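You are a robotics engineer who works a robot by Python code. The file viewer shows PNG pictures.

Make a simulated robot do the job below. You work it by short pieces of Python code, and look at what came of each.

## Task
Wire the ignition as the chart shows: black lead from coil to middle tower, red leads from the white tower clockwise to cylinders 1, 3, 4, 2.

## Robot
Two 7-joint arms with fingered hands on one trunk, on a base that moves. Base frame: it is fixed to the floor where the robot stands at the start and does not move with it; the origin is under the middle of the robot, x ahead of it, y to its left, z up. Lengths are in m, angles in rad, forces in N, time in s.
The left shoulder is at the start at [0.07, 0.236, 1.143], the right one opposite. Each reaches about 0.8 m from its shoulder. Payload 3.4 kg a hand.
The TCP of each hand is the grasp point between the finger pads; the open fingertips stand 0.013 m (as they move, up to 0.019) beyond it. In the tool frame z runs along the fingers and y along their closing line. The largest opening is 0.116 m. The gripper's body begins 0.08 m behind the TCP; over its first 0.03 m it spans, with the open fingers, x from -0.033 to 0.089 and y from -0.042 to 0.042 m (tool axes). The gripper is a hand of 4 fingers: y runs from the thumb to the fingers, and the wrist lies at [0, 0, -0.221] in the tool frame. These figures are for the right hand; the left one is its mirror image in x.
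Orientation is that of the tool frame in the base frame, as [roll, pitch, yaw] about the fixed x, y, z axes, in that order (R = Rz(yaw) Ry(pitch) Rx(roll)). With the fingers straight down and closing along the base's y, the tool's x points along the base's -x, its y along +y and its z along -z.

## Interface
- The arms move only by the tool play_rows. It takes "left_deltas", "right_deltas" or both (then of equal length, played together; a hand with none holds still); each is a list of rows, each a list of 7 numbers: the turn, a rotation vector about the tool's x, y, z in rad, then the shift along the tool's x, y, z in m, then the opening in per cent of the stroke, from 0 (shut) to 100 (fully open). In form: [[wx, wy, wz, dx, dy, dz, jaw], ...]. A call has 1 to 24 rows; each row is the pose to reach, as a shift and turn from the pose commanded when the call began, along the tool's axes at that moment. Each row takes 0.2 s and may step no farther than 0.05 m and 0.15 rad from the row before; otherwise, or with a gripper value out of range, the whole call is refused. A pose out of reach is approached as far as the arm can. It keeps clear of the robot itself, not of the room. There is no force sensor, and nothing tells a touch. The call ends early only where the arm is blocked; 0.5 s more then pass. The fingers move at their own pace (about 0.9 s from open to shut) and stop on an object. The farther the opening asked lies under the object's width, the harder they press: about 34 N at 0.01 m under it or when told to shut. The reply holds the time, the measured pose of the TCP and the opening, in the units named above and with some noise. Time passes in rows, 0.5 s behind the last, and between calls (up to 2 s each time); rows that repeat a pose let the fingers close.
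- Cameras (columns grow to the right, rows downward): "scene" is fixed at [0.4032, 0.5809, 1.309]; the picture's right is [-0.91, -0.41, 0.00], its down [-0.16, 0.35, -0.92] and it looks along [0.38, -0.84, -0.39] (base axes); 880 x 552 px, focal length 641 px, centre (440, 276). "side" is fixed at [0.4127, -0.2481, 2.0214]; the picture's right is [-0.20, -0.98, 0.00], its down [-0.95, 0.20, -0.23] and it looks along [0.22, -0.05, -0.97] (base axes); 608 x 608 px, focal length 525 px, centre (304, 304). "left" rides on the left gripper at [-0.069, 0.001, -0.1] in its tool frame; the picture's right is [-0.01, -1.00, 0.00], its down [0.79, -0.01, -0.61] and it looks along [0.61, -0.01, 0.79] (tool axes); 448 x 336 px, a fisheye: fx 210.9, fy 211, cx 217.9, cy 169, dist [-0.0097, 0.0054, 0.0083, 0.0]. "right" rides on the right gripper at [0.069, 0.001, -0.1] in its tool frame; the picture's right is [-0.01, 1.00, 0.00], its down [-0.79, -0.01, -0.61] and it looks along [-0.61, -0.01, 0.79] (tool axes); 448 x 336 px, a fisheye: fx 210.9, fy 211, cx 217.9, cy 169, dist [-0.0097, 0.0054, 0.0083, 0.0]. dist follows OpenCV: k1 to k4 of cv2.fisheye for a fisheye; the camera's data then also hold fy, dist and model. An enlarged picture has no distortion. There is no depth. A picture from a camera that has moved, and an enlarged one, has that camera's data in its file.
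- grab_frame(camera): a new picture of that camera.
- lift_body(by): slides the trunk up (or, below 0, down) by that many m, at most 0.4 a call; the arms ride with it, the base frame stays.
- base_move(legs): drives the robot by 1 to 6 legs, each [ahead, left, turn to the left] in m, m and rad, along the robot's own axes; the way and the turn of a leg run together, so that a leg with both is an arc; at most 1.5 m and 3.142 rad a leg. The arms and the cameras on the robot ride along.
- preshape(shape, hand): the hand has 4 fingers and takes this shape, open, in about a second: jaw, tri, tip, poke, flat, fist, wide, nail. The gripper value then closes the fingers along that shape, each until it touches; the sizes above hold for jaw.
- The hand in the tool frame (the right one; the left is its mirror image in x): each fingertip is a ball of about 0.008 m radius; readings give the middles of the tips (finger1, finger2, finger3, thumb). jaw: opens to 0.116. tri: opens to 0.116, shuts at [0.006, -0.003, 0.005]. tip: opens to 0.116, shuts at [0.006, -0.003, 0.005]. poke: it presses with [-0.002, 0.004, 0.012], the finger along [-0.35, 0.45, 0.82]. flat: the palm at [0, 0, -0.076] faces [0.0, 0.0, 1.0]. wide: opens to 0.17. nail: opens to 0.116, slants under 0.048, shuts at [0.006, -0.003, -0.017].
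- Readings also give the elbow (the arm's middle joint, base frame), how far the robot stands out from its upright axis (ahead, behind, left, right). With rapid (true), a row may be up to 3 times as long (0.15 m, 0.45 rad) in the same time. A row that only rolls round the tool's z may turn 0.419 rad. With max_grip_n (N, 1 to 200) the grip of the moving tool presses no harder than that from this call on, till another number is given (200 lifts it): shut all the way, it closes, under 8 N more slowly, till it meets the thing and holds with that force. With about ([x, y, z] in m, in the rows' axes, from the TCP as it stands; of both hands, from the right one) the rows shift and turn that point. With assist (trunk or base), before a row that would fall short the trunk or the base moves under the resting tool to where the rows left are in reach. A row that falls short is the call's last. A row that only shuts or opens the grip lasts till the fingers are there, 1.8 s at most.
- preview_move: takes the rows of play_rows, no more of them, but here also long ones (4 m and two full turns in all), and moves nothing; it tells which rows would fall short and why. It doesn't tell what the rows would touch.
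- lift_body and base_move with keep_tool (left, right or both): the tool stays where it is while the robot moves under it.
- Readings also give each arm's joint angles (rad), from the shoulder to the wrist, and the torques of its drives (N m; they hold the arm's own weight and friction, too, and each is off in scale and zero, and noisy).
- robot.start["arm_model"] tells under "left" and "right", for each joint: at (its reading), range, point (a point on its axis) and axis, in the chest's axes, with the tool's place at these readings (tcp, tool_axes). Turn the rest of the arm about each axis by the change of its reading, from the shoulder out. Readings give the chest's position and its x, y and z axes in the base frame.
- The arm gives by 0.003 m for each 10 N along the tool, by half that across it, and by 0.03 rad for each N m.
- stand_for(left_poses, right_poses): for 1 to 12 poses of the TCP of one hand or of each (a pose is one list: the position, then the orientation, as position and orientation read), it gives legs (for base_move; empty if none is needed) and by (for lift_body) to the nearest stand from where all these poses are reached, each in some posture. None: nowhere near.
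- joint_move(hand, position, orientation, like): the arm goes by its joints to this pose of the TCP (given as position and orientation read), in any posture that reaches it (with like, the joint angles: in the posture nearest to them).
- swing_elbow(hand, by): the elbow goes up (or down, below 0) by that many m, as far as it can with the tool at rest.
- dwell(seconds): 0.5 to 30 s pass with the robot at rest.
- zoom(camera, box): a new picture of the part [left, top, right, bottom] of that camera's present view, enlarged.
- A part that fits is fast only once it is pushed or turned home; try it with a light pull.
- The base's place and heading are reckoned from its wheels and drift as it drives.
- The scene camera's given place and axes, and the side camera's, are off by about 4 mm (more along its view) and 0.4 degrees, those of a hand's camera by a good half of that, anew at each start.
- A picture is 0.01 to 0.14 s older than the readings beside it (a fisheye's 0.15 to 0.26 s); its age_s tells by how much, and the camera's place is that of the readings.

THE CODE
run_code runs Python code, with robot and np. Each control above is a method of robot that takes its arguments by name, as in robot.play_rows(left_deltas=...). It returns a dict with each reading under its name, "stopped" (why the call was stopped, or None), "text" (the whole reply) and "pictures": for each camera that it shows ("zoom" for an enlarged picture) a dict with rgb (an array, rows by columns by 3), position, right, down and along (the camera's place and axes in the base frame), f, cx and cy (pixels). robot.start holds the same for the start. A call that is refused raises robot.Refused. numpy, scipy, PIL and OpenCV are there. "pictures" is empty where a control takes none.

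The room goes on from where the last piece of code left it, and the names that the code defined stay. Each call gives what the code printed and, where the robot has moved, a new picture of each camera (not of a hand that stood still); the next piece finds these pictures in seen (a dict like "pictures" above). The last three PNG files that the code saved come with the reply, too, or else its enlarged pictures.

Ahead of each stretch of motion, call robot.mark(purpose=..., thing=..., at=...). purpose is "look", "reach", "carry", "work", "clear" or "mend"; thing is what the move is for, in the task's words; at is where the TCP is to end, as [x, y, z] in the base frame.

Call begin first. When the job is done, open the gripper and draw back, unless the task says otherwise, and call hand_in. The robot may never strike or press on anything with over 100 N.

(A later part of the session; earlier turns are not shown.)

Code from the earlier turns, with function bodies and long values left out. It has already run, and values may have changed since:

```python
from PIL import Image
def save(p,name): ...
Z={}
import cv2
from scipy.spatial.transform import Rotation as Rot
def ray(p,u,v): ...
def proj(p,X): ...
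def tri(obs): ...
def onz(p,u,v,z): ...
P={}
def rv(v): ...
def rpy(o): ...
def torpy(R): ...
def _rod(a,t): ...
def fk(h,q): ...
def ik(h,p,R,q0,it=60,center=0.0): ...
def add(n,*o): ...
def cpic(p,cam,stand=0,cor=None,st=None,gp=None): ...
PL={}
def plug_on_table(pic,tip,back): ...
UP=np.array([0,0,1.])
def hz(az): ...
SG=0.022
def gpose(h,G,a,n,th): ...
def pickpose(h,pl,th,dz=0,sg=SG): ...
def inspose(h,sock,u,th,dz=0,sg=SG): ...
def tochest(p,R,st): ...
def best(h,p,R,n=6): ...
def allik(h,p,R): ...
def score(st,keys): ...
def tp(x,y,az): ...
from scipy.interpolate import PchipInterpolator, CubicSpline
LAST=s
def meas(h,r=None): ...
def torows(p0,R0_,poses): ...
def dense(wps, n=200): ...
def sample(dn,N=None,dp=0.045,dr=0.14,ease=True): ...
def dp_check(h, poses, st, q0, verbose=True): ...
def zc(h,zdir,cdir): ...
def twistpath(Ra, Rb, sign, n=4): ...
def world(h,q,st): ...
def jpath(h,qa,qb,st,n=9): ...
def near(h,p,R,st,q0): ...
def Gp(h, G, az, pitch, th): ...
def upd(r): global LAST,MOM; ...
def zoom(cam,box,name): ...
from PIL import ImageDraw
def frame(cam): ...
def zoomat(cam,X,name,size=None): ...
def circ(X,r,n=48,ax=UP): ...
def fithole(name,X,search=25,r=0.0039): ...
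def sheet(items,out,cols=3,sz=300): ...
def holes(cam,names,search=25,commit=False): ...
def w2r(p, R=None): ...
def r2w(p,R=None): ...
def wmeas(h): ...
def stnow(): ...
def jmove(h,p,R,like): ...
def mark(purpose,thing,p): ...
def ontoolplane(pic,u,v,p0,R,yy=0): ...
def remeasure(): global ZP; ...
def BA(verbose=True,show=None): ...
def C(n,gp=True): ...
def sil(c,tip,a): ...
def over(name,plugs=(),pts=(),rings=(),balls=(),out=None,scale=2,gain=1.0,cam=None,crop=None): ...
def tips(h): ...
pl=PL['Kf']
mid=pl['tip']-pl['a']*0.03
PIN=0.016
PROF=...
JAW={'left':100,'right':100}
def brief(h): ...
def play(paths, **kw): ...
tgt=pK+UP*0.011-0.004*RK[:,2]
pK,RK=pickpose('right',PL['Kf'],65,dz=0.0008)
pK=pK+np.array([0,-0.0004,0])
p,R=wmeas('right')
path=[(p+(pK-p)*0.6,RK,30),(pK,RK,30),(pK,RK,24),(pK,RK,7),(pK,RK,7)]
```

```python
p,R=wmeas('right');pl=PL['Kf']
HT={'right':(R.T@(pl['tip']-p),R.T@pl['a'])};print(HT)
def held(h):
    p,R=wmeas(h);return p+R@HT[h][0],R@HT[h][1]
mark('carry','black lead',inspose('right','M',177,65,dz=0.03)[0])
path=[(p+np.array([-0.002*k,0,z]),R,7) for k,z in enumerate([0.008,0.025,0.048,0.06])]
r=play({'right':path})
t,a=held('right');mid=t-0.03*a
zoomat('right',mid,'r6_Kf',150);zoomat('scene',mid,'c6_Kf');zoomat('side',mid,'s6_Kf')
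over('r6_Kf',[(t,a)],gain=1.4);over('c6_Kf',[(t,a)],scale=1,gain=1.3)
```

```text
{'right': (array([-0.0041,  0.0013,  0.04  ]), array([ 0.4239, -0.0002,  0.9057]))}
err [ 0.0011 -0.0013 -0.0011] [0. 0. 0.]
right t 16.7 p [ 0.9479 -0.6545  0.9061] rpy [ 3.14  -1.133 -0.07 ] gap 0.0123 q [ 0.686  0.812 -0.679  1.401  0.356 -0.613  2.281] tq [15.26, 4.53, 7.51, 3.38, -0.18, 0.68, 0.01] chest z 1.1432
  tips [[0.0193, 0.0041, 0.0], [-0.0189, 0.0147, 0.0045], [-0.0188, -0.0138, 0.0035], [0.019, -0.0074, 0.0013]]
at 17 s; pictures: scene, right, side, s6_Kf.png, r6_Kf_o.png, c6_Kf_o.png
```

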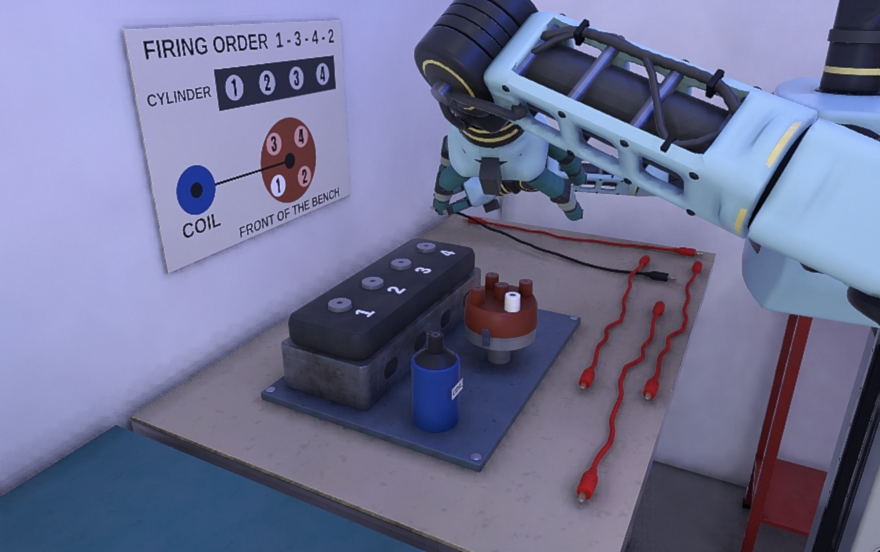

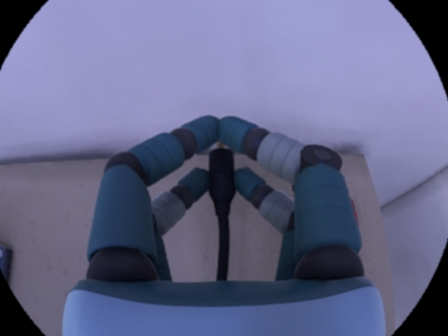

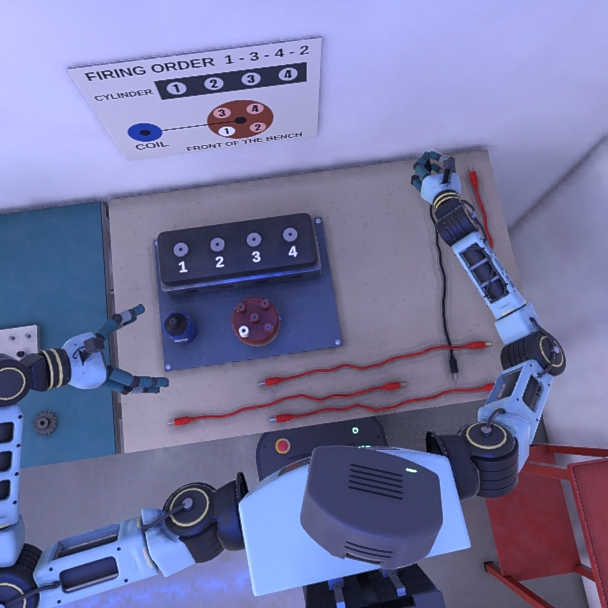

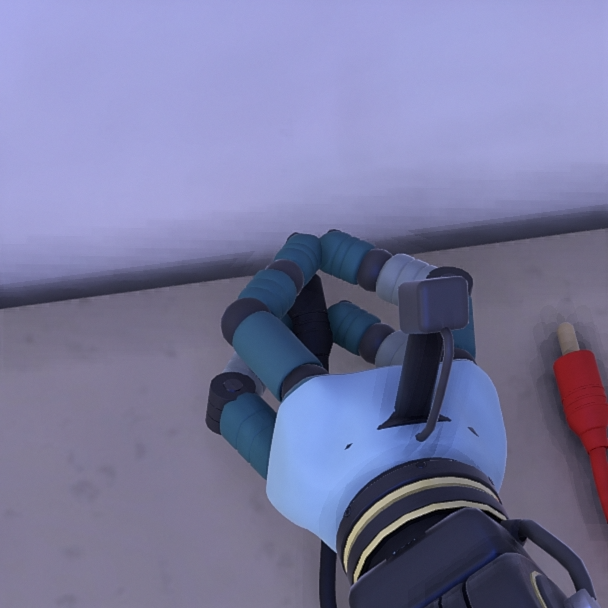

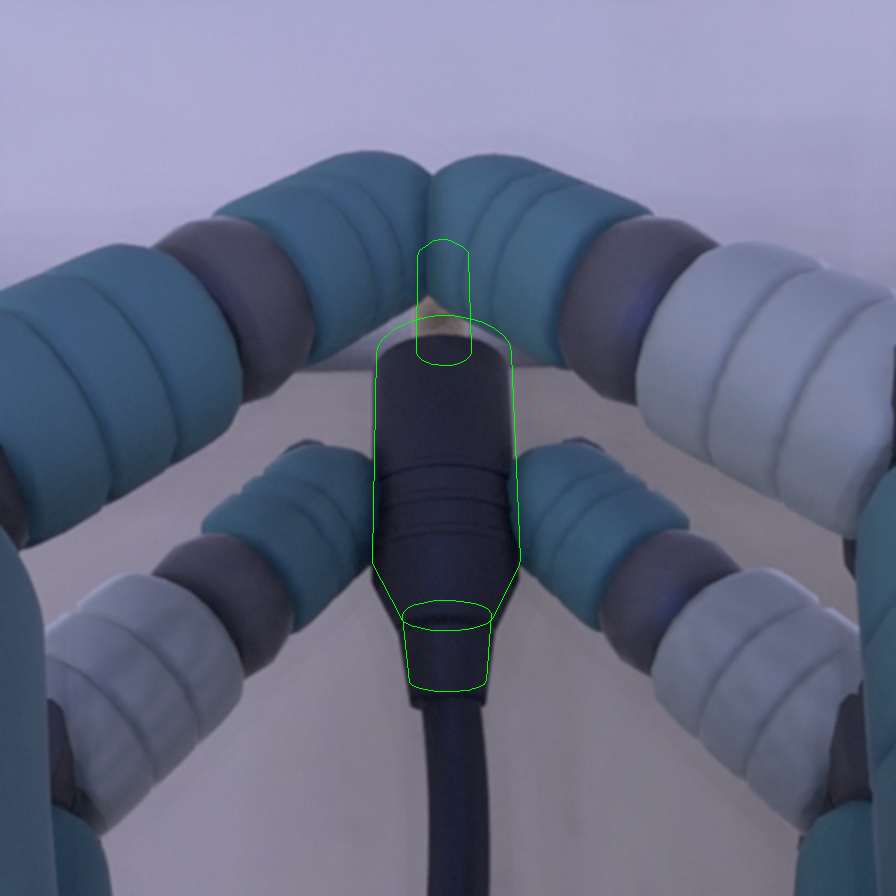

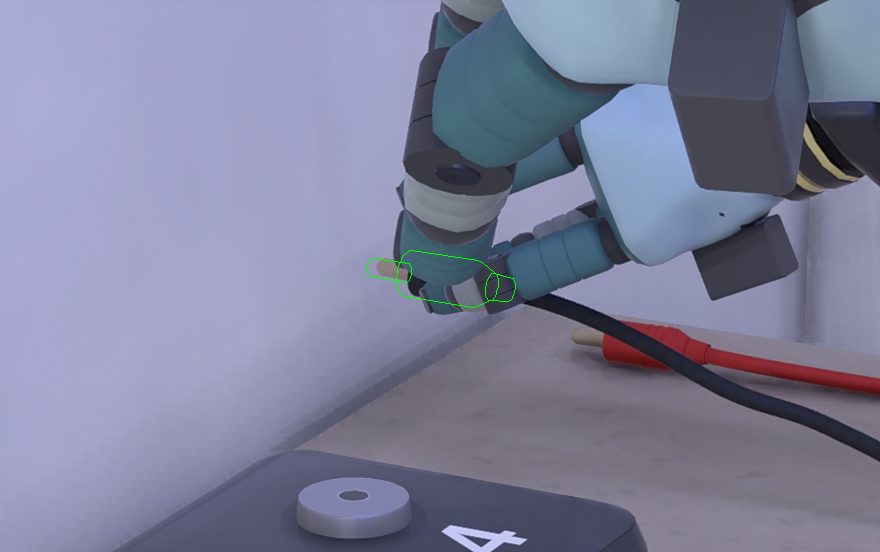

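```python
def gnow(h):
    p,R=wmeas(h);c=R[:,0]*(1 if h=='right' else -1);return p-0.019*c+0.005*R[:,2]
def carry(h,W_,th,jaw=7,first=None,**kw):
    p,R=first or wmeas(h)
    return sample(dense([(p,R,jaw)]+[(*Gp(h,g,az,pt,th),jaw) for g,az,pt in W_]),**kw)
def preview(h,path):
    k=(len(path)+23)//24;pp=path[k-1::k]
    if pp[-1] is not path[-1]: pp=(pp+[path[-1]])[-24:]
    print(robot.preview_move(**{h+'_deltas':torows(*wmeas(h),pp)})['text'])
W_=[((0.937,-0.642,0.99),5,15),((0.915,-0.59,1.06),40,40),((0.85,-0.49,1.06),85,65),((0.76,-0.365,1.045),130,82),((0.68,-0.245,1.025),165,89),(P['M']+UP*0.056,177,90)]
path=carry('right',W_,65);print(len(path),gnow('right'))
o=dp_check('right',path[::2]+[path[-1]],stnow(),LAST['right_joint angles'])
preview('right',path)
```

```text
28 [ 0.9444 -0.6543  0.8868]
0 (array([ 0.79,  0.84, -0.74,  1.4 ,  0.52, -0.68,  2.17]), np.float64(0.83), np.float64(0.17), array([ 0.45, -0.72,  1.02]))
1 (array([ 1.06,  0.81, -0.72,  1.32,  0.93, -1.05,  1.77]), np.float64(0.96), np.float64(0.4), array([ 0.49, -0.71,  1.06]))
2 (array([ 1.27,  0.71, -0.74,  1.1 ,  1.11, -1.28,  1.44]), np.float64(0.72), np.float64(0.34), array([ 0.52, -0.69,  1.1 ]))
3 (array([ 1.48,  0.54, -0.77,  0.78,  1.16, -1.5 ,  1.14]), np.float64(0.51), np.float64(0.32), array([ 0.54, -0.65,  1.14]))
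4 None
5 None
6 (array([ 1.73,  0.15, -0.97,  0.31,  1.12, -1.81,  0.48]), np.float64(0.2), np.float64(0.66), array([ 0.57, -0.55,  1.2 ]))
7 (array([ 1.68,  0.16, -1.04,  0.55,  1.15, -1.94,  0.44]), np.float64(0.07), np.float64(0.24), array([ 0.57, -0.55,  1.19]))
8 (array([ 1.67,  0.26, -1.23,  0.93,  1.33, -1.94,  0.47]), np.float64(0.07), np.float64(0.38), array([ 0.57, -0.57,  1.18]))
9 (array([ 1.7 ,  0.29, -1.35,  1.2 ,  1.41, -1.92,  0.46]), np.float64(0.09), np.float64(0.27), array([ 0.57, -0.58,  1.18]))
10 (array([ 1.76,  0.26, -1.46,  1.4 ,  1.46, -1.88,  0.43]), np.float64(0.13), np.float64(0.19), array([ 0.56, -0.57,  1.2 ]))
11 (array([ 1.79,  0.22, -1.5 ,  1.57,  1.46, -1.82,  0.39]), np.float64(0.19), np.float64(0.18), array([ 0.56, -0.56,  1.2 ]))
12 (array([ 1.81,  0.14, -1.53,  1.7 ,  1.45, -1.75,  0.33]), np.float64(0.26), np.float64(0.12), array([ 0.57, -0.54,  1.21]))
13 (array([ 1.8 ,  0.01, -1.55,  1.73,  1.39, -1.66,  0.25]), np.float64(0.34), np.float64(0.13), array([ 0.57, -0.5 ,  1.21]))
14 (array([ 1.77, -0.02, -1.55,  1.73,  1.35, -1.66,  0.22]), np.float64(0.35), np.float64(0.04), array([ 0.57, -0.49,  1.2 ]))
right hand would fall short: row 14 (row 14: joint 6, 7 at its end (1 is at the shoulder); short by 0.032 m and 3.438 rad; another posture of the arm reaches the last pose; with assist the robot looks for a place from which the rows are in reach)
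right fingertips at the last pose, as now bent (base frame): [[0.621, -0.192, 0.992], [0.657, -0.184, 1.005], [0.656, -0.212, 1.005], [0.621, -0.203, 0.991]]
at 17 s; pictures: scene, side
```

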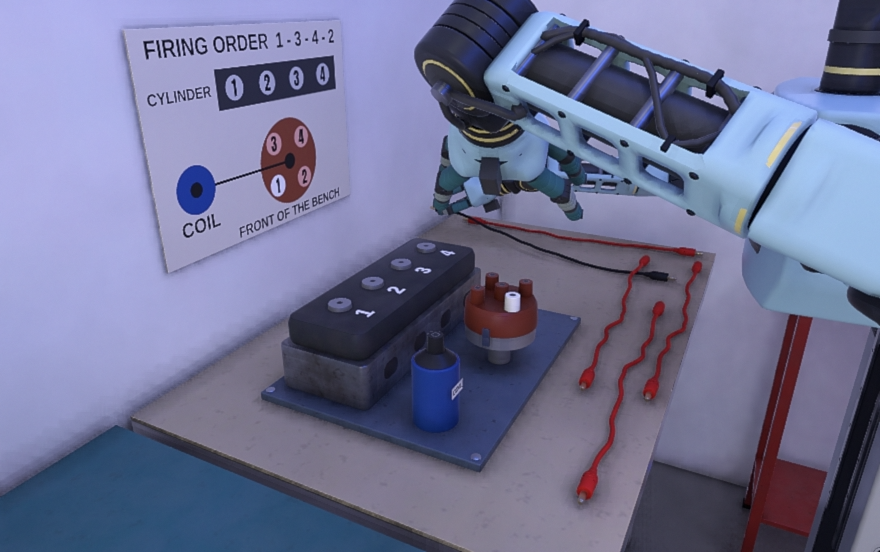

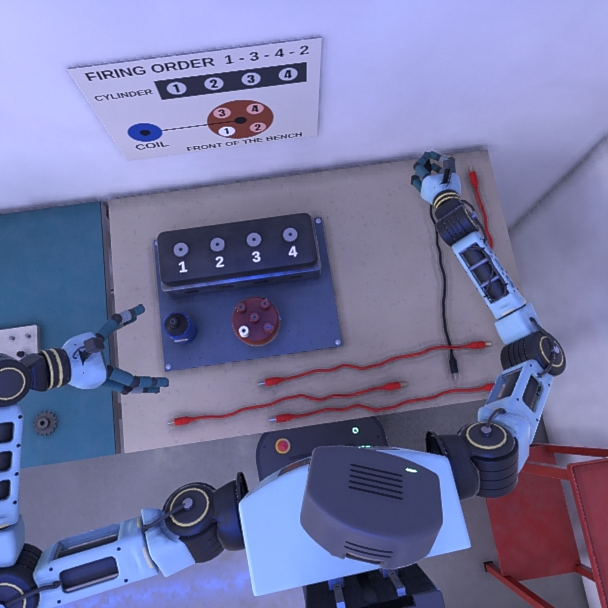

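```python
def torows(p0,R0_,poses):
    rows=[];prev=np.zeros(3)
    for p,R,j in poses:
        w=Rot.from_matrix(R0_.T@R).as_rotvec();n=np.linalg.norm(w)
        if n>1e-6:
            w2=w-2*np.pi*w/n
            if np.linalg.norm(w2-prev)<np.linalg.norm(w-prev): w=w2
        prev=w;rows.append([float(v) for v in np.r_[w,R0_.T@(p-p0),j]])
    return rows
W_=[((0.935,-0.642,0.99),5,10),((0.91,-0.595,1.06),35,24),((0.84,-0.495,1.06),82,48),((0.755,-0.37,1.045),132,72),((0.68,-0.245,1.025),165,86),(P['M']+UP*0.056,177,90)]
path=carry('right',W_,65);print(len(path))
o=dp_check('right',path[::2]+[path[-1]],stnow(),LAST['right_joint angles'])
preview('right',path)
```

```text
27
0 (array([ 0.78,  0.85, -0.73,  1.41,  0.51, -0.66,  2.19]), np.float64(0.81), np.float64(0.15), array([ 0.45, -0.72,  1.02]))
1 (array([ 0.99,  0.85, -0.67,  1.4 ,  0.92, -0.98,  1.77]), np.float64(1.03), np.float64(0.42), array([ 0.47, -0.72,  1.06]))
2 (array([ 1.18,  0.79, -0.68,  1.24,  1.18, -1.2 ,  1.41]), np.float64(0.8), np.float64(0.36), array([ 0.5 , -0.71,  1.09]))
3 (array([ 1.34,  0.68, -0.69,  1.04,  1.3 , -1.43,  1.14]), np.float64(0.58), np.float64(0.28), array([ 0.52, -0.68,  1.11]))
4 (array([ 1.41,  0.58, -0.71,  0.95,  1.3 , -1.6 ,  0.93]), np.float64(0.41), np.float64(0.21), array([ 0.54, -0.66,  1.13]))
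5 (array([ 1.48,  0.51, -0.79,  0.9 ,  1.33, -1.73,  0.76]), np.float64(0.27), np.float64(0.16), array([ 0.55, -0.64,  1.14]))
6 (array([ 1.56,  0.43, -0.94,  0.86,  1.41, -1.84,  0.62]), np.float64(0.17), np.float64(0.15), array([ 0.56, -0.62,  1.16]))
7 (array([ 1.58,  0.41, -1.05,  0.99,  1.45, -1.89,  0.53]), np.float64(0.12), np.float64(0.13), array([ 0.56, -0.61,  1.16]))
8 (array([ 1.61,  0.4 , -1.16,  1.16,  1.49, -1.9 ,  0.46]), np.float64(0.11), np.float64(0.17), array([ 0.56, -0.61,  1.17]))
9 (array([ 1.66,  0.37, -1.28,  1.31,  1.52, -1.89,  0.39]), np.float64(0.11), np.float64(0.15), array([ 0.56, -0.6 ,  1.17]))
10 (array([ 1.72,  0.31, -1.39,  1.46,  1.54, -1.85,  0.33]), np.float64(0.15), np.float64(0.15), array([ 0.56, -0.58,  1.19]))
11 (array([ 1.73,  0.22, -1.42,  1.62,  1.48, -1.82,  0.3 ]), np.float64(0.19), np.float64(0.16), array([ 0.57, -0.56,  1.19]))
12 (array([ 1.79,  0.09, -1.51,  1.7 ,  1.44, -1.73,  0.26]), np.float64(0.28), np.float64(0.13), array([ 0.57, -0.52,  1.2 ]))
13 (array([ 1.77, -0.02, -1.55,  1.73,  1.35, -1.66,  0.22]), np.float64(0.35), np.float64(0.11), array([ 0.57, -0.49,  1.2 ]))
14 (array([ 1.77, -0.02, -1.55,  1.73,  1.35, -1.66,  0.22]), np.float64(0.35), np.float64(0.0), array([ 0.57, -0.49,  1.2 ]))
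every row is in reach
right fingertips at the last pose, as now bent (base frame): [[0.621, -0.192, 0.992], [0.657, -0.184, 1.005], [0.656, -0.212, 1.005], [0.621, -0.203, 0.991]]
at 17 s; pictures: scene, side
```

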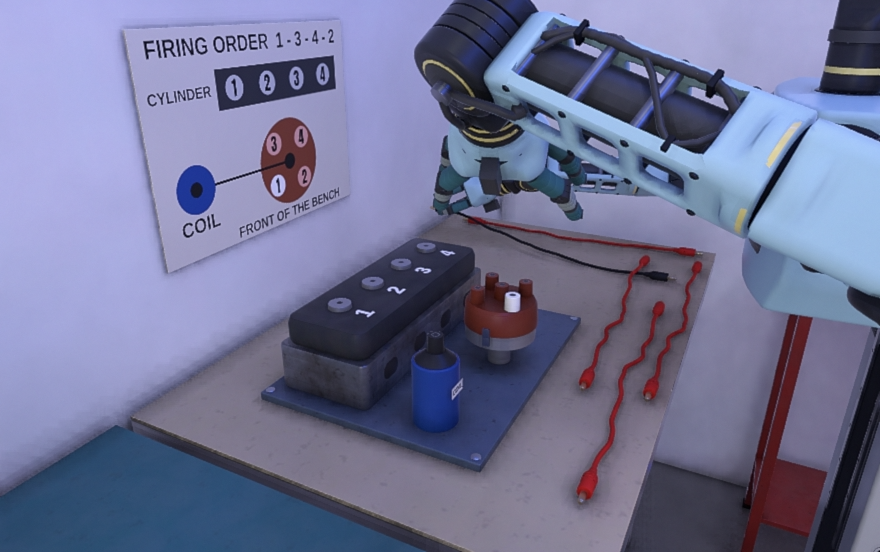

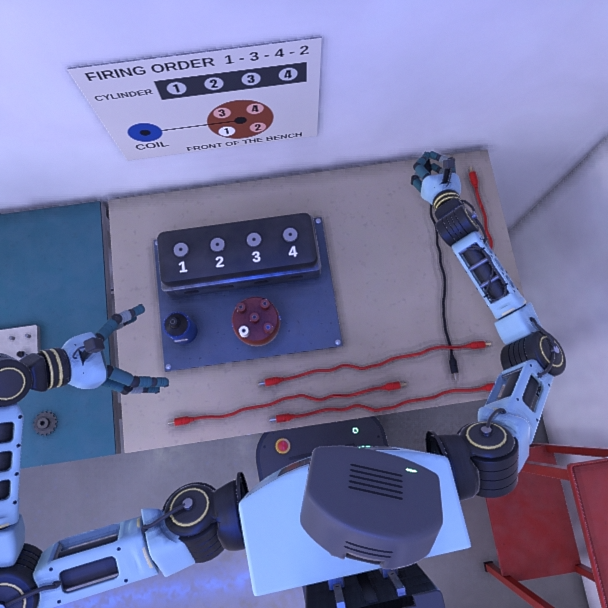

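```python
CMD={h:wmeas(h) for h in('left','right')}
CMD['right']=(CMD['right'][0]+np.array([-0.0006,0.0005,0.0004]),CMD['right'][1])
def play(paths,gain=0.3,quiet=False,**kw):
    N=max(len(v) for v in paths.values());paths={h:list(v)+[v[-1]]*(N-len(v)) for h,v in paths.items()}
    nc=(N+23)//24;b=np.linspace(0,N,nc+1).round().astype(int)
    for i0,i1 in zip(b[:-1],b[1:]):
        r=upd(robot.play_rows(**{h+'_deltas':torows(*CMD[h],v[i0:i1]) for h,v in paths.items()},**kw))
        for h,v in paths.items(): JAW[h]=v[i1-1][2];CMD[h]=v[i1-1][:2]
        if r.get('stopped') or 'short' in r['text']:
            print(r['text']);gain=1.0;break
    for h,v in paths.items():
        p,R=wmeas(h);e=p-CMD[h][0];w=Rot.from_matrix(R@CMD[h][1].T).as_rotvec();print('err',e,w)
        CMD[h]=(CMD[h][0]+gain*e,rv(gain*w)@CMD[h][1])
        if not quiet: brief(h)
    return r
path=carry('right',W_,65,first=CMD['right'])
print([ (q[0]).round(3) for q in path[7:12]])
r=play({'right':path[:10]});rest=path[10:]
zoom('side',[400,290,520,410],'s7');zoom('scene',[540,200,740,325],'c7')
```

```text
[array([ 0.91 , -0.572,  1.076]), array([ 0.899, -0.556,  1.075]), array([ 0.888, -0.539,  1.075]), array([ 0.875, -0.522,  1.074]), array([ 0.862, -0.504,  1.072])]
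err [ 0.0024 -0.0003  0.0003] [ 0.0041 -0.006   0.0038]
right t 19.5 p [ 0.8901 -0.5396  1.0749] rpy [ 3.088 -0.525  1.027] gap 0.0123 q [ 1.457  0.585 -0.801  0.955  1.374 -1.644  0.859] tq [19.15, -0.13, 5.18, 2.35, 0.21, 0.4, 0.01] chest z 1.1431
  tips [[0.0193, 0.0041, 0.0], [-0.0193, 0.013, 0.0042], [-0.0188, -0.0138, 0.0035], [0.019, -0.0074, 0.0013]]
at 20 s; pictures: scene, right, side, s7.png, c7.png
```

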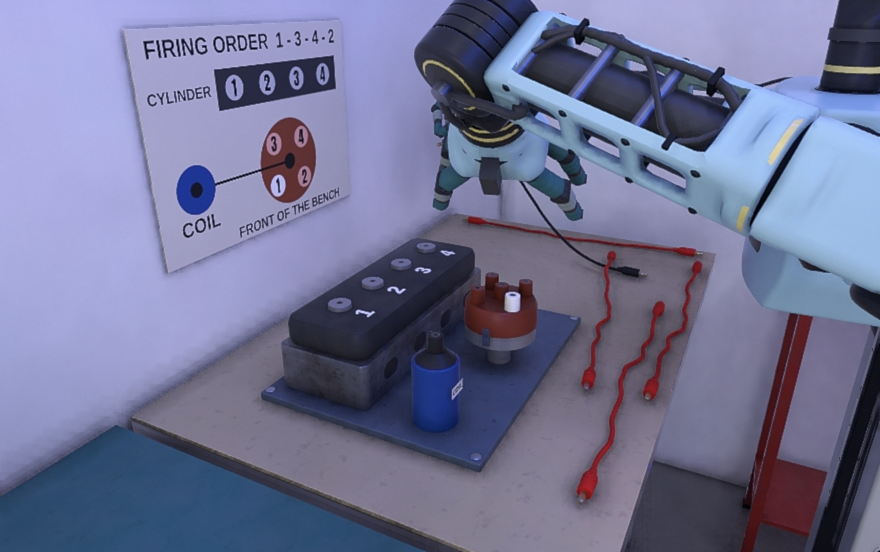

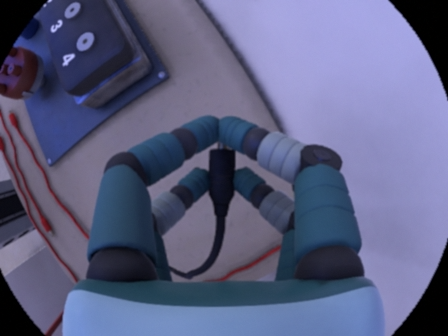

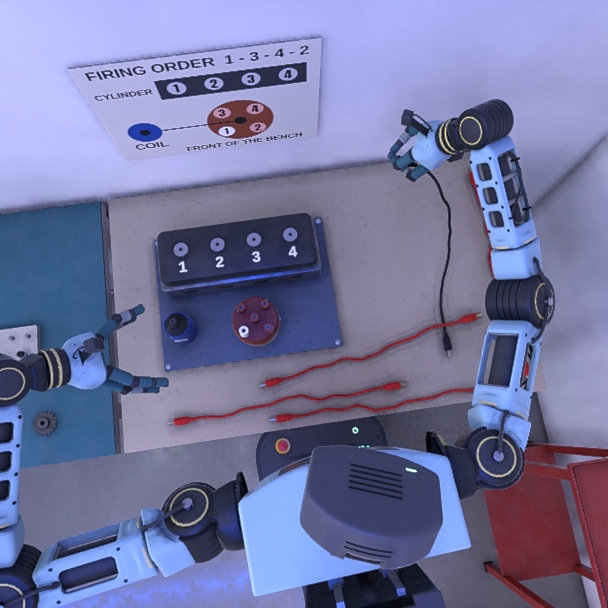

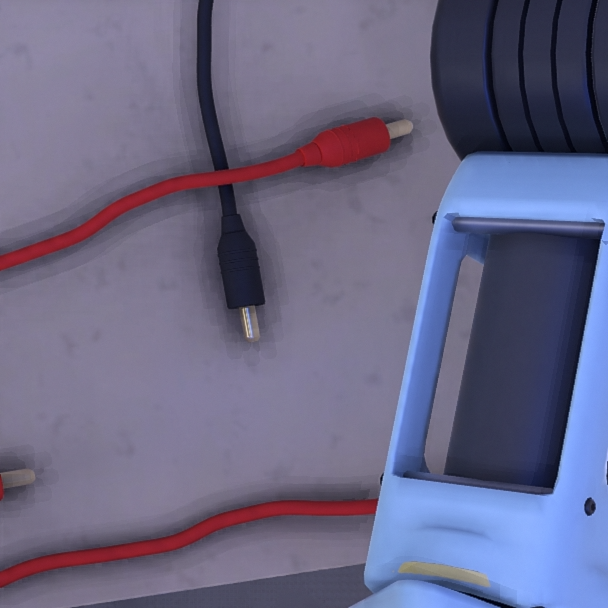

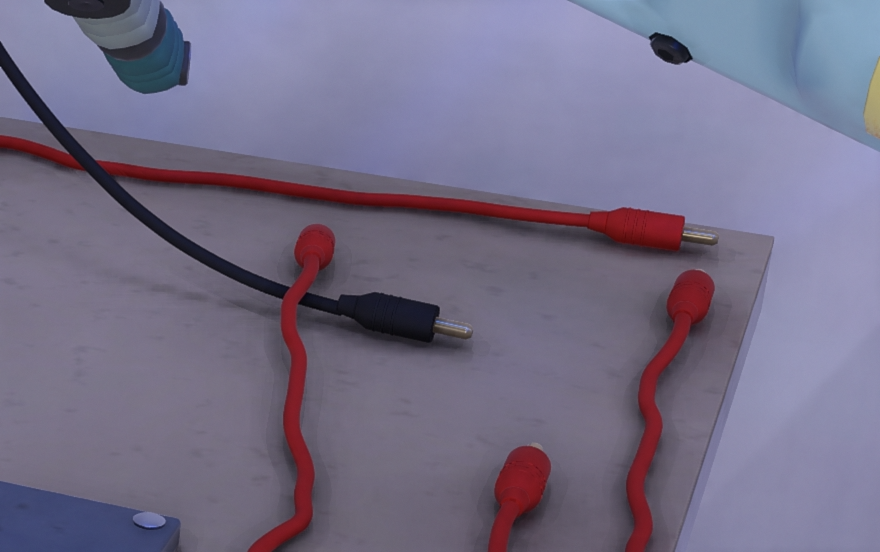

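```python
print(gnow('right'))
W1=[((0.82,-0.535,1.125),75,36),((0.745,-0.52,1.165),95,42)]
path=carry('right',W1,65,first=CMD['right']);print(len(path))
o=dp_check('right',path,stnow(),LAST['right_joint angles'])
preview('right',path)
st2=stnow()[:3]+(stnow()[3]+0.11,)
W2=[((0.72,-0.42,1.2),120,56),((0.685,-0.29,1.10),152,77),((0.66,-0.215,1.03),172,88),(P['M']+UP*0.056,177,90)]
path2=carry('right',W2,65,first=(path[-1][0]+UP*0.11,path[-1][1]));print(len(path2))
o=dp_check('right',path2,st2,o[-1][0])
```

```text
[ 0.8831 -0.5516  1.0611]
6
0 (array([ 1.5 ,  0.58, -0.81,  0.94,  1.41, -1.71,  0.81]), np.float64(0.3), np.float64(0.07), array([ 0.54, -0.66,  1.15]))
1 (array([ 1.55,  0.58, -0.81,  0.96,  1.49, -1.82,  0.75]), np.float64(0.19), np.float64(0.11), array([ 0.54, -0.66,  1.16]))
2 (array([ 1.63,  0.62, -0.9 ,  1.  ,  1.64, -1.88,  0.71]), np.float64(0.12), np.float64(0.14), array([ 0.53, -0.67,  1.17]))
3 (array([ 1.69,  0.65, -0.98,  1.07,  1.74, -1.94,  0.67]), np.float64(0.06), np.float64(0.1), array([ 0.53, -0.67,  1.19]))
4 (array([ 1.81,  0.71, -1.16,  1.15,  1.91, -1.95,  0.62]), np.float64(0.06), np.float64(0.18), array([ 0.52, -0.68,  1.21]))
5 (array([ 1.87,  0.74, -1.25,  1.19,  1.99, -1.94,  0.59]), np.float64(0.07), np.float64(0.1), array([ 0.51, -0.69,  1.22]))
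every row is in reach
right fingertips at the last pose, as now bent (base frame): [[0.747, -0.492, 1.185], [0.76, -0.525, 1.166], [0.732, -0.527, 1.166], [0.736, -0.493, 1.184]]
13
0 (array([ 1.89,  0.73, -1.31,  1.25,  2.01, -1.91,  0.57]), np.float64(0.1), np.float64(0.06), array([ 0.51, -0.69,  1.33]))
1 (array([ 1.87,  0.69, -1.34,  1.34,  1.99, -1.88,  0.53]), np.float64(0.13), np.float64(0.09), array([ 0.52, -0.68,  1.33]))
2 (array([ 1.86,  0.64, -1.38,  1.41,  1.96, -1.85,  0.5 ]), np.float64(0.16), np.float64(0.07), array([ 0.53, -0.67,  1.33]))
3 (array([ 1.85,  0.58, -1.42,  1.47,  1.93, -1.82,  0.46]), np.float64(0.18), np.float64(0.06), array([ 0.53, -0.65,  1.33]))
4 (array([ 1.85,  0.53, -1.47,  1.55,  1.89, -1.77,  0.44]), np.float64(0.24), np.float64(0.08), array([ 0.54, -0.64,  1.33]))
5 (array([ 1.86,  0.47, -1.52,  1.61,  1.83, -1.71,  0.42]), np.float64(0.29), np.float64(0.06), array([ 0.55, -0.62,  1.33]))
6 (array([ 1.86,  0.39, -1.57,  1.66,  1.77, -1.67,  0.41]), np.float64(0.34), np.float64(0.08), array([ 0.55, -0.6 ,  1.33]))
7 (array([ 1.86,  0.31, -1.61,  1.69,  1.7 , -1.62,  0.39]), np.float64(0.38), np.float64(0.09), array([ 0.56, -0.58,  1.33]))
8 (array([ 1.85,  0.21, -1.66,  1.72,  1.63, -1.58,  0.38]), np.float64(0.42), np.float64(0.09), array([ 0.56, -0.56,  1.33]))
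9 (array([ 1.84,  0.14, -1.72,  1.75,  1.54, -1.52,  0.38]), np.float64(0.49), np.float64(0.08), array([ 0.57, -0.54,  1.32]))
10 (array([ 1.83,  0.06, -1.77,  1.77,  1.45, -1.46,  0.38]), np.float64(0.46), np.float64(0.1), array([ 0.57, -0.51,  1.32]))
11 (array([ 1.79, -0.04, -1.83,  1.76,  1.33, -1.4 ,  0.37]), np.float64(0.36), np.float64(0.11), array([ 0.57, -0.49,  1.3 ]))
12 (array([ 1.73, -0.07, -1.84,  1.74,  1.26, -1.4 ,  0.36]), np.float64(0.33), np.float64(0.08), array([ 0.57, -0.48,  1.29]))
at 22 s; pictures: scene, side
```

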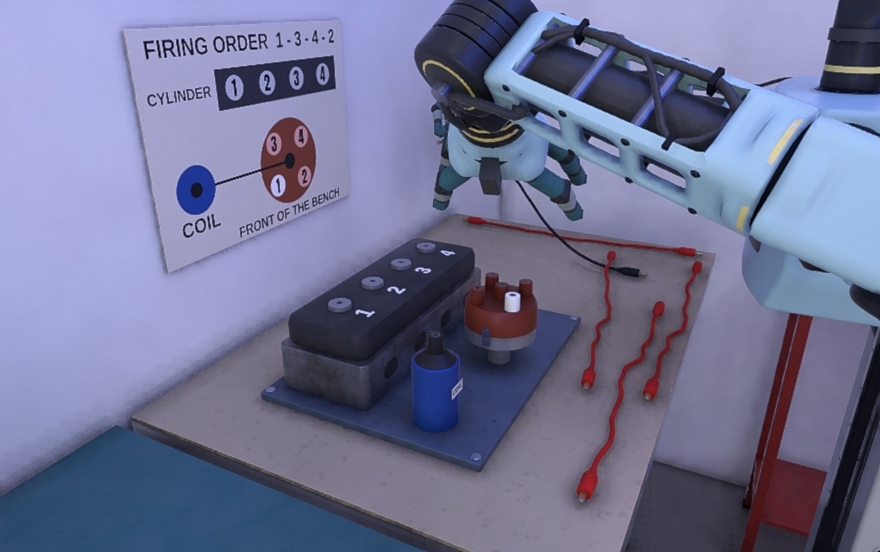

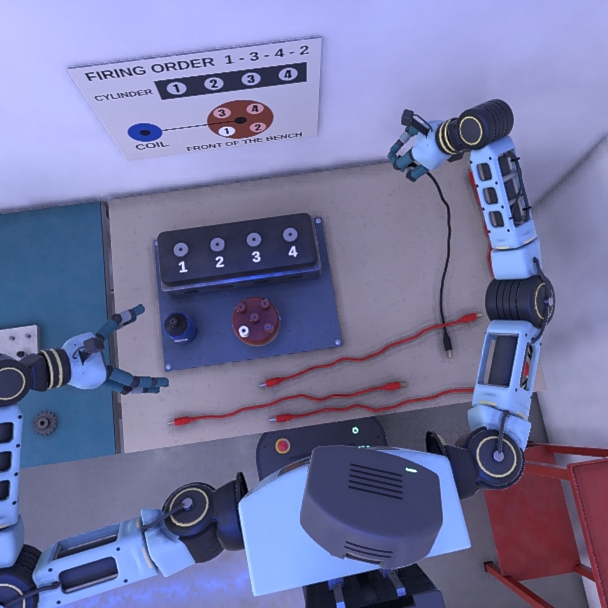

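```python
W1=[((0.82,-0.535,1.125),75,32),((0.745,-0.52,1.165),95,35)]
path=carry('right',W1,65,first=CMD['right'])
r=play({'right':path})
def lift(by):
    r=upd(robot.lift_body(by=by))
    for h in CMD:
        p,R=wmeas(h);q=CMD[h][0]+UP*by;print(h,'err',p-q);CMD[h]=(q+0.4*(p-q),CMD[h][1])
    return r
r=lift(0.11);brief('right')
zoom('side',[380,260,500,380],'s9');zoom('scene',[500,170,700,295],'c9')
```

```text
err [-0.0002 -0.0004  0.0013] [-0.0022 -0.005  -0.0078]
right t 23.6 p [ 0.7436 -0.5065  1.1801] rpy [ 3.136 -0.521  1.653] gap 0.0123 q [ 1.719  0.738 -0.997  1.194  1.939 -1.976  0.63 ] tq [16.24, -0.99, 6.0, 0.7, 0.33, 0.26, -0.02] chest z 1.1417
  tips [[0.0193, 0.0041, 0.0], [-0.0193, 0.013, 0.0042], [-0.0187, -0.0131, 0.0041], [0.019, -0.0074, 0.0013]]
left err [ 0.0005 -0.0009 -0.0006]
right err [-0.0008  0.0009 -0.0007]
right t 25.8 p [ 0.743  -0.5053  1.2885] rpy [ 3.138 -0.523  1.653] gap 0.0123 q [ 1.719  0.74  -0.998  1.194  1.943 -1.976  0.632] tq [16.67, -1.12, 6.42, 0.65, 0.27, 0.3, 0.04] chest z 1.2513
  tips [[0.0193, 0.0041, 0.0], [-0.0193, 0.013, 0.0042], [-0.0183, -0.0133, 0.0034], [0.019, -0.0074, 0.0013]]
at 26 s; pictures: scene, right, left, side, s9.png, c9.png
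```

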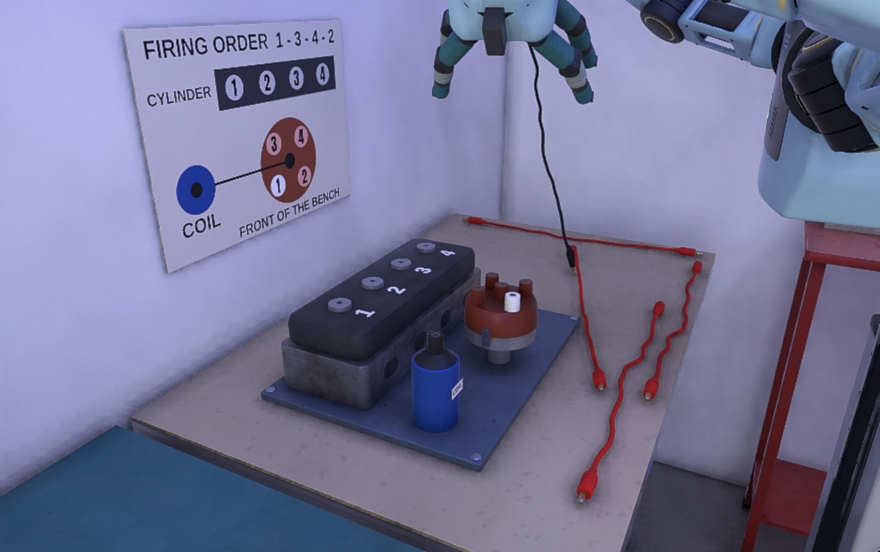

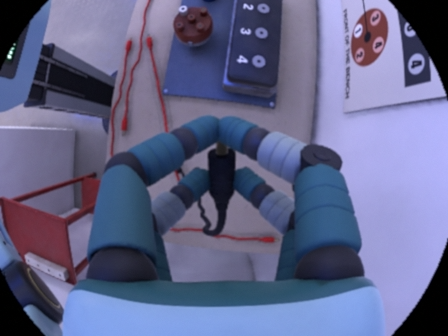

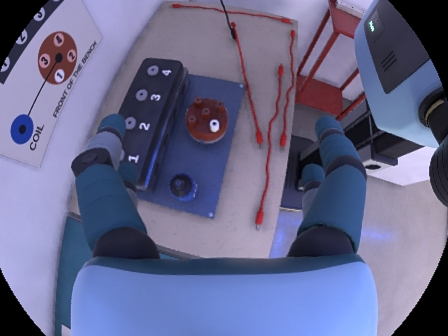

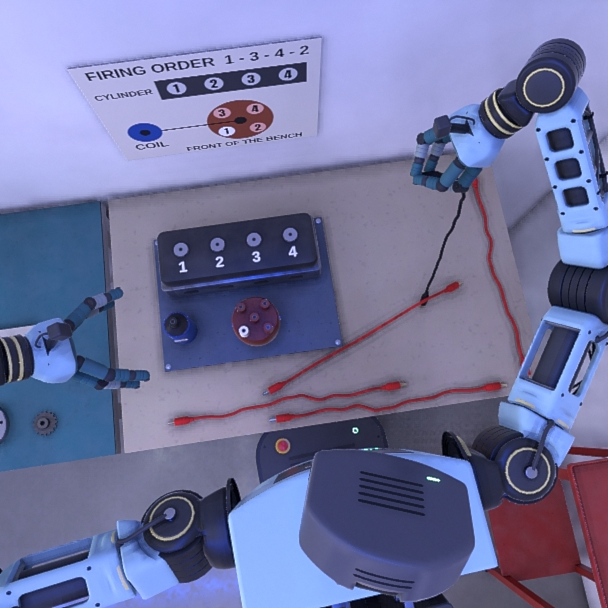

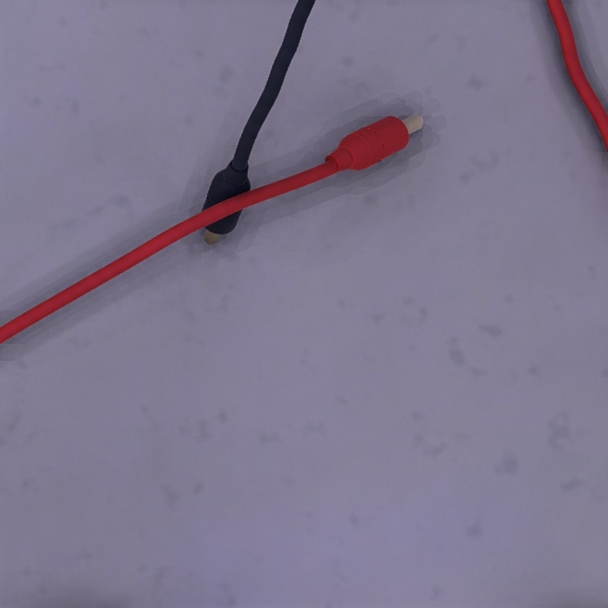

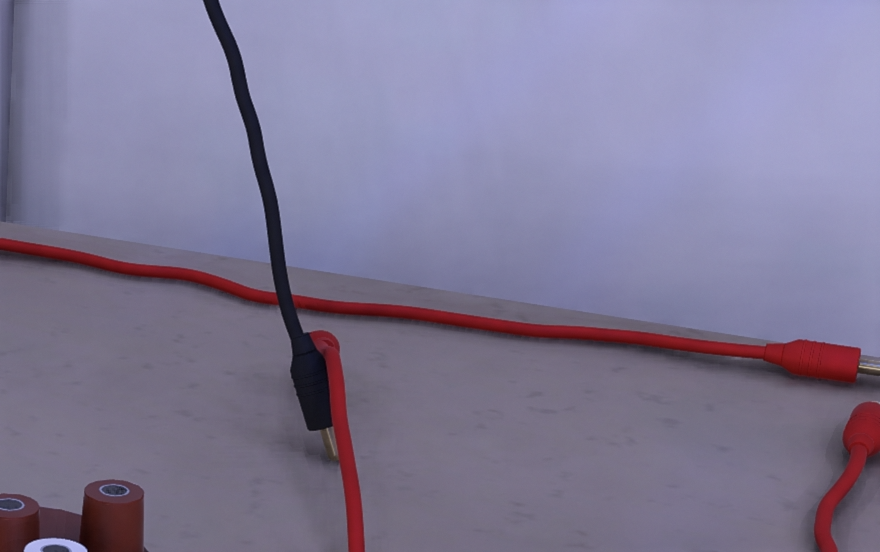

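```python
zoom('side',[380,255,480,355],'s10');zoom('scene',[510,215,656,307],'c10');zoom('left',[195,0,275,80],'l10')
print(tri([(C('s9'),211,243),(C('c9'),336,461)]),tri([(C('s9'),239,166),(C('c9'),295,340)]))
print(plug_on_table('s9',(423,121),(329,163)))
```

```text
(array([ 0.6274, -0.5749,  0.8176]), [0.0008, 0.0008]) (array([ 0.6508, -0.5821,  0.8683]), [0.0014, 0.0014])
{'tip': array([ 0.6619, -0.6839,  0.8265]), 'a': array([ 0.2197, -0.9756,  0.    ]), 'L': np.float64(0.04934803845756581), 'az': np.float64(-77.31009502886475)}
at 29 s; pictures: s10.png, c10.png, l10.png
```

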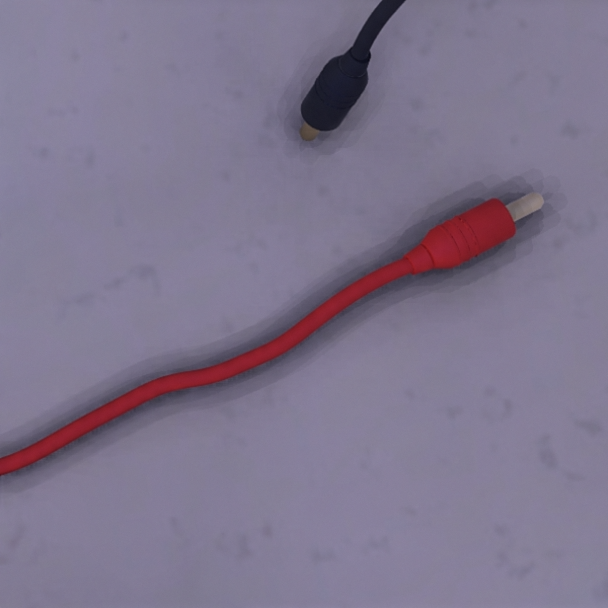

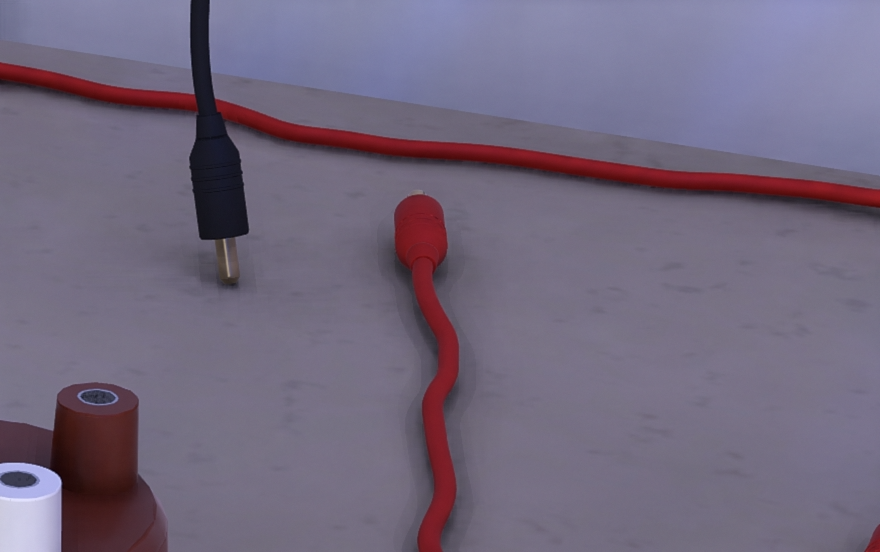

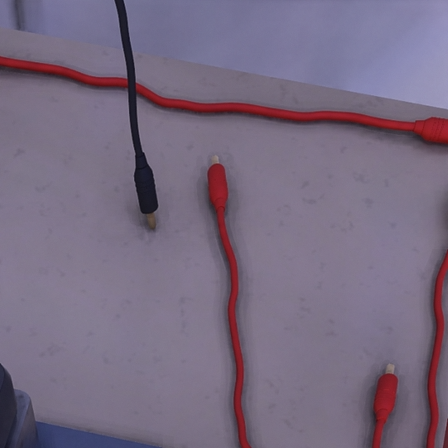

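```python
tipK,e=tri([(C('s10'),307,138),(C('c10'),229,284),(C('l10'),152,228)]);bk,e2=tri([(C('s10'),358,55),(C('c10'),208,116),(C('l10'),140,155)])
aK=(tipK-bk)/np.linalg.norm(tipK-bk);print(tipK,e,bk,e2,aK,np.linalg.norm(tipK-bk))
st=stnow();print(st)
def airpose(h,tip,a,u,th,sg=SG):
    n=hz(u)-a*(hz(u)@a);n/=np.linalg.norm(n);return gpose(h,tip-a*(PIN+sg),a,n,th)
for th in (50,55,60,65):
  for u in (105,120,135,150,165):
    Q,m,E=allik('left',*tochest(*airpose('left',tipK,aK,u,th),st))
    k=Q[:,5]<0
    if k.any(): i=m[k].argmax();print(th,u,m[k][i].round(2),Q[k][i].round(2),(E[k][i]+[st[0],st[1],st[3]]).round(2))
    else: print(th,u,None)
for th in (55,60,65):
  for u in (90,120,150,165,180):
    Q,m,E=allik('left',*tochest(*inspose('left','COIL',u,th,0.03),st))
    k=Q[:,5]<0
    if k.any(): i=m[k].argmax();print('coil',th,u,m[k][i].round(2),Q[k][i].round(2),(E[k][i]+[st[0],st[1],st[3]]).round(2))
```

```text
[ 0.6961 -0.6145  0.8178] [0.002, 0.0006, 0.0026] [ 0.71   -0.6247  0.8731] [0.0011, 0.0009, 0.002] [-0.2391  0.1773 -0.9547] 0.057921292138210706
(np.float64(0.23214585854772407), np.float64(-0.29332649857295917), np.float64(0.0010230445254906643), np.float64(1.2512999999999999))
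50 105 None
50 120 None
50 135 None
50 150 None
50 165 None
55 105 None
55 120 None
55 135 None
55 150 None
55 165 None
60 105 None
60 120 None
60 135 None
60 150 None
60 165 None
65 105 None
65 120 None
65 135 None
65 150 None
65 165 None
coil 55 90 0.21 [ 0.34  0.94 -0.18  1.72  1.6  -1.67 -2.8 ] [0.38 0.16 1.11]
coil 55 120 0.46 [-0.04  0.84  0.18  2.05  1.35 -1.51 -2.28] [0.32 0.15 1.07]
coil 55 150 0.18 [-0.04  0.19  0.33  2.33  0.64 -1.82 -2.05] [0.32 0.01 0.98]
coil 55 165 0.08 [-0.08  0.05  0.26  2.43  0.36 -1.79 -1.88] [ 0.31 -0.03  0.98]
coil 55 180 0.04 [-0.11  0.02  0.12  2.47  0.09 -1.76 -1.63] [ 0.3  -0.05  0.98]
coil 60 90 0.26 [ 0.4   1.   -0.27  1.76  1.57 -1.65 -2.74] [0.39 0.17 1.12]
coil 60 120 0.46 [ 0.03  0.91  0.09  2.06  1.33 -1.54 -2.21] [0.33 0.16 1.09]
coil 60 150 0.21 [-0.03  0.43  0.23  2.31  0.76 -1.78 -1.84] [0.32 0.07 1.01]
coil 60 165 0.12 [-0.03  0.23  0.19  2.39  0.44 -1.86 -1.72] [0.32 0.01 0.99]
coil 60 180 0.08 [-0.01  0.03  0.11  2.43  0.08 -1.89 -1.63] [ 0.32 -0.04  0.98]
coil 65 90 0.32 [ 0.48  1.04 -0.37  1.79  1.54 -1.64 -2.69] [0.39 0.18 1.13]
coil 65 120 0.46 [ 0.13  1.06 -0.07  2.06  1.37 -1.49 -2.12] [0.35 0.18 1.12]
coil 65 150 0.24 [ 0.01  0.68  0.1   2.27  0.9  -1.73 -1.65] [0.33 0.12 1.04]
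coil 65 165 0.17 [ 0.02  0.57  0.06  2.34  0.68 -1.82 -1.42] [0.33 0.09 1.02]
coil 65 180 0.14 [ 0.06  0.62 -0.07  2.38  0.56 -1.84 -1.08] [0.34 0.1  1.03]
at 29 s; pictures: none, as the robot has not moved
```

```python
W1=[((0.70,-0.48,1.297),104,35),((0.635,-0.385,1.30),118,37)]
pathR=carry('right',W1,65,first=CMD['right'],N=12)
o=dp_check('right',pathR[::2]+[pathR[-1]],st,LAST['right_joint angles'])
tipx=np.array([0.672,-0.455,0.835])
pp=airpose('left',tipx,-UP,135,63)
preL=(pp[0]+0.055*hz(135)+UP*0.06,pp[1])
def turnpath(h,goal,sign,jaw1,via=None,first=None,jawlead=1.5,**kw):
    p0,R0_=first or CMD[h];f,ro=twistpath(R0_,goal[1],sign);j0=JAW[h]
    pts=np.array([p0]+list(via or [])+[goal[0]]);d=np.r_[0,np.cumsum(np.linalg.norm(np.diff(pts,axis=0),axis=1))];d/=d[-1]
    cs=PchipInterpolator(d,pts);tt=np.linspace(0,1,200)
    return sample((cs(tt),Rot.from_matrix([f(t) for t in tt]),j0+(jaw1-j0)*np.clip(tt*jawlead,0,1)),**kw)
for sg in (1,-1): print(twistpath(CMD['left'][1],preL[1],sg)[1])
pathL=turnpath('left',preL,1,35,via=[np.array([0.60,-0.22,1.12])]);print(len(pathL))
o=dp_check('left',pathL[::2]+[pathL[-1],(*pp,35)],st,LAST['left_joint angles'])
preview('right',pathR);preview('left',pathL+[(*pp,35)])
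```

```text
0 (array([ 1.82,  0.77, -1.17,  1.2 ,  2.05, -1.92,  0.59]), np.float64(0.08), np.float64(0.17), array([ 0.51, -0.7 ,  1.31]))
1 (array([ 1.89,  0.78, -1.24,  1.26,  2.16, -1.91,  0.6 ]), np.float64(0.1), np.float64(0.1), array([ 0.5 , -0.7 ,  1.33]))
2 (array([ 1.94,  0.78, -1.3 ,  1.35,  2.24, -1.88,  0.61]), np.float64(0.12), np.float64(0.09), array([ 0.5 , -0.7 ,  1.34]))
3 (array([ 1.99,  0.77, -1.35,  1.43,  2.31, -1.84,  0.62]), np.float64(0.17), np.float64(0.08), array([ 0.5 , -0.7 ,  1.34]))
4 (array([ 2.04,  0.73, -1.4 ,  1.48,  2.37, -1.8 ,  0.62]), np.float64(0.21), np.float64(0.06), array([ 0.5 , -0.69,  1.36]))
5 (array([ 2.08,  0.68, -1.45,  1.52,  2.42, -1.76,  0.62]), np.float64(0.25), np.float64(0.05), array([ 0.5 , -0.68,  1.37]))
6 (array([ 2.07,  0.67, -1.43,  1.52,  2.41, -1.75,  0.63]), np.float64(0.25), np.float64(0.02), array([ 0.5 , -0.67,  1.37]))
2.646249476018949
-3.636935831160637
21
0 (array([ 0.95,  1.8 , -0.58,  2.04,  2.6 , -1.37,  0.48]), np.float64(0.27), np.float64(0.06), array([0.28, 0.21, 1.3 ]))
1 (array([ 1.03,  1.7 , -0.65,  2.2 ,  2.44, -1.25,  0.4 ]), np.float64(0.32), np.float64(0.16), array([0.3 , 0.22, 1.28]))
2 (array([ 0.41,  1.51, -0.01,  2.32,  2.18, -1.22,  0.39]), np.float64(0.2), np.float64(0.63), array([0.33, 0.22, 1.25]))
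3 (array([ 0.74,  1.24, -0.36,  2.4 ,  1.86, -1.31,  0.4 ]), np.float64(0.11), np.float64(0.35), array([0.39, 0.2 , 1.2 ]))
4 (array([ 0.82,  1.04, -0.55,  2.44,  1.58, -1.38,  0.31]), np.float64(0.07), np.float64(0.27), array([0.43, 0.17, 1.17]))
5 (array([ 0.91,  0.88, -0.78,  2.44,  1.35, -1.4 ,  0.19]), np.float64(0.08), np.float64(0.23), array([0.46, 0.14, 1.15]))
6 (array([ 0.93,  0.72, -0.95,  2.39,  1.13, -1.45,  0.02]), np.float64(0.13), np.float64(0.22), array([0.49, 0.11, 1.13]))
7 (array([ 0.99,  0.59, -1.15,  2.29,  0.97, -1.43, -0.15]), np.float64(0.22), np.float64(0.2), array([0.51, 0.07, 1.13]))
8 (array([ 1.  ,  0.44, -1.3 ,  2.16,  0.83, -1.42, -0.35]), np.float64(0.35), np.float64(0.2), array([0.52, 0.04, 1.12]))
9 (array([ 1.07,  0.31, -1.47,  2.  ,  0.76, -1.36, -0.53]), np.float64(0.51), np.float64(0.18), array([0.54, 0.  , 1.12]))
10 (array([ 1.06,  0.2 , -1.54,  1.86,  0.71, -1.33, -0.69]), np.float64(0.6), np.float64(0.16), array([ 0.54, -0.03,  1.12]))
11 (array([ 1.06,  0.2 , -1.54,  1.86,  0.71, -1.33, -0.69]), np.float64(0.6), np.float64(0.0), array([ 0.54, -0.03,  1.12]))
12 (array([ 1.  ,  0.03, -1.57,  1.48,  0.68, -1.15, -0.81]), np.float64(0.44), np.float64(0.38), array([ 0.53, -0.08,  1.1 ]))
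every row is in reach
right fingertips at the last pose, as now bent (base frame): [[0.626, -0.362, 1.323], [0.649, -0.385, 1.302], [0.626, -0.398, 1.302], [0.616, -0.367, 1.322]]
every row is in reach
left fingertips at the last pose, as now bent (base frame): [[0.602, -0.482, 0.856], [0.626, -0.506, 0.873], [0.719, -0.413, 0.873], [0.695, -0.389, 0.856]]
at 31 s; pictures: scene, side
```

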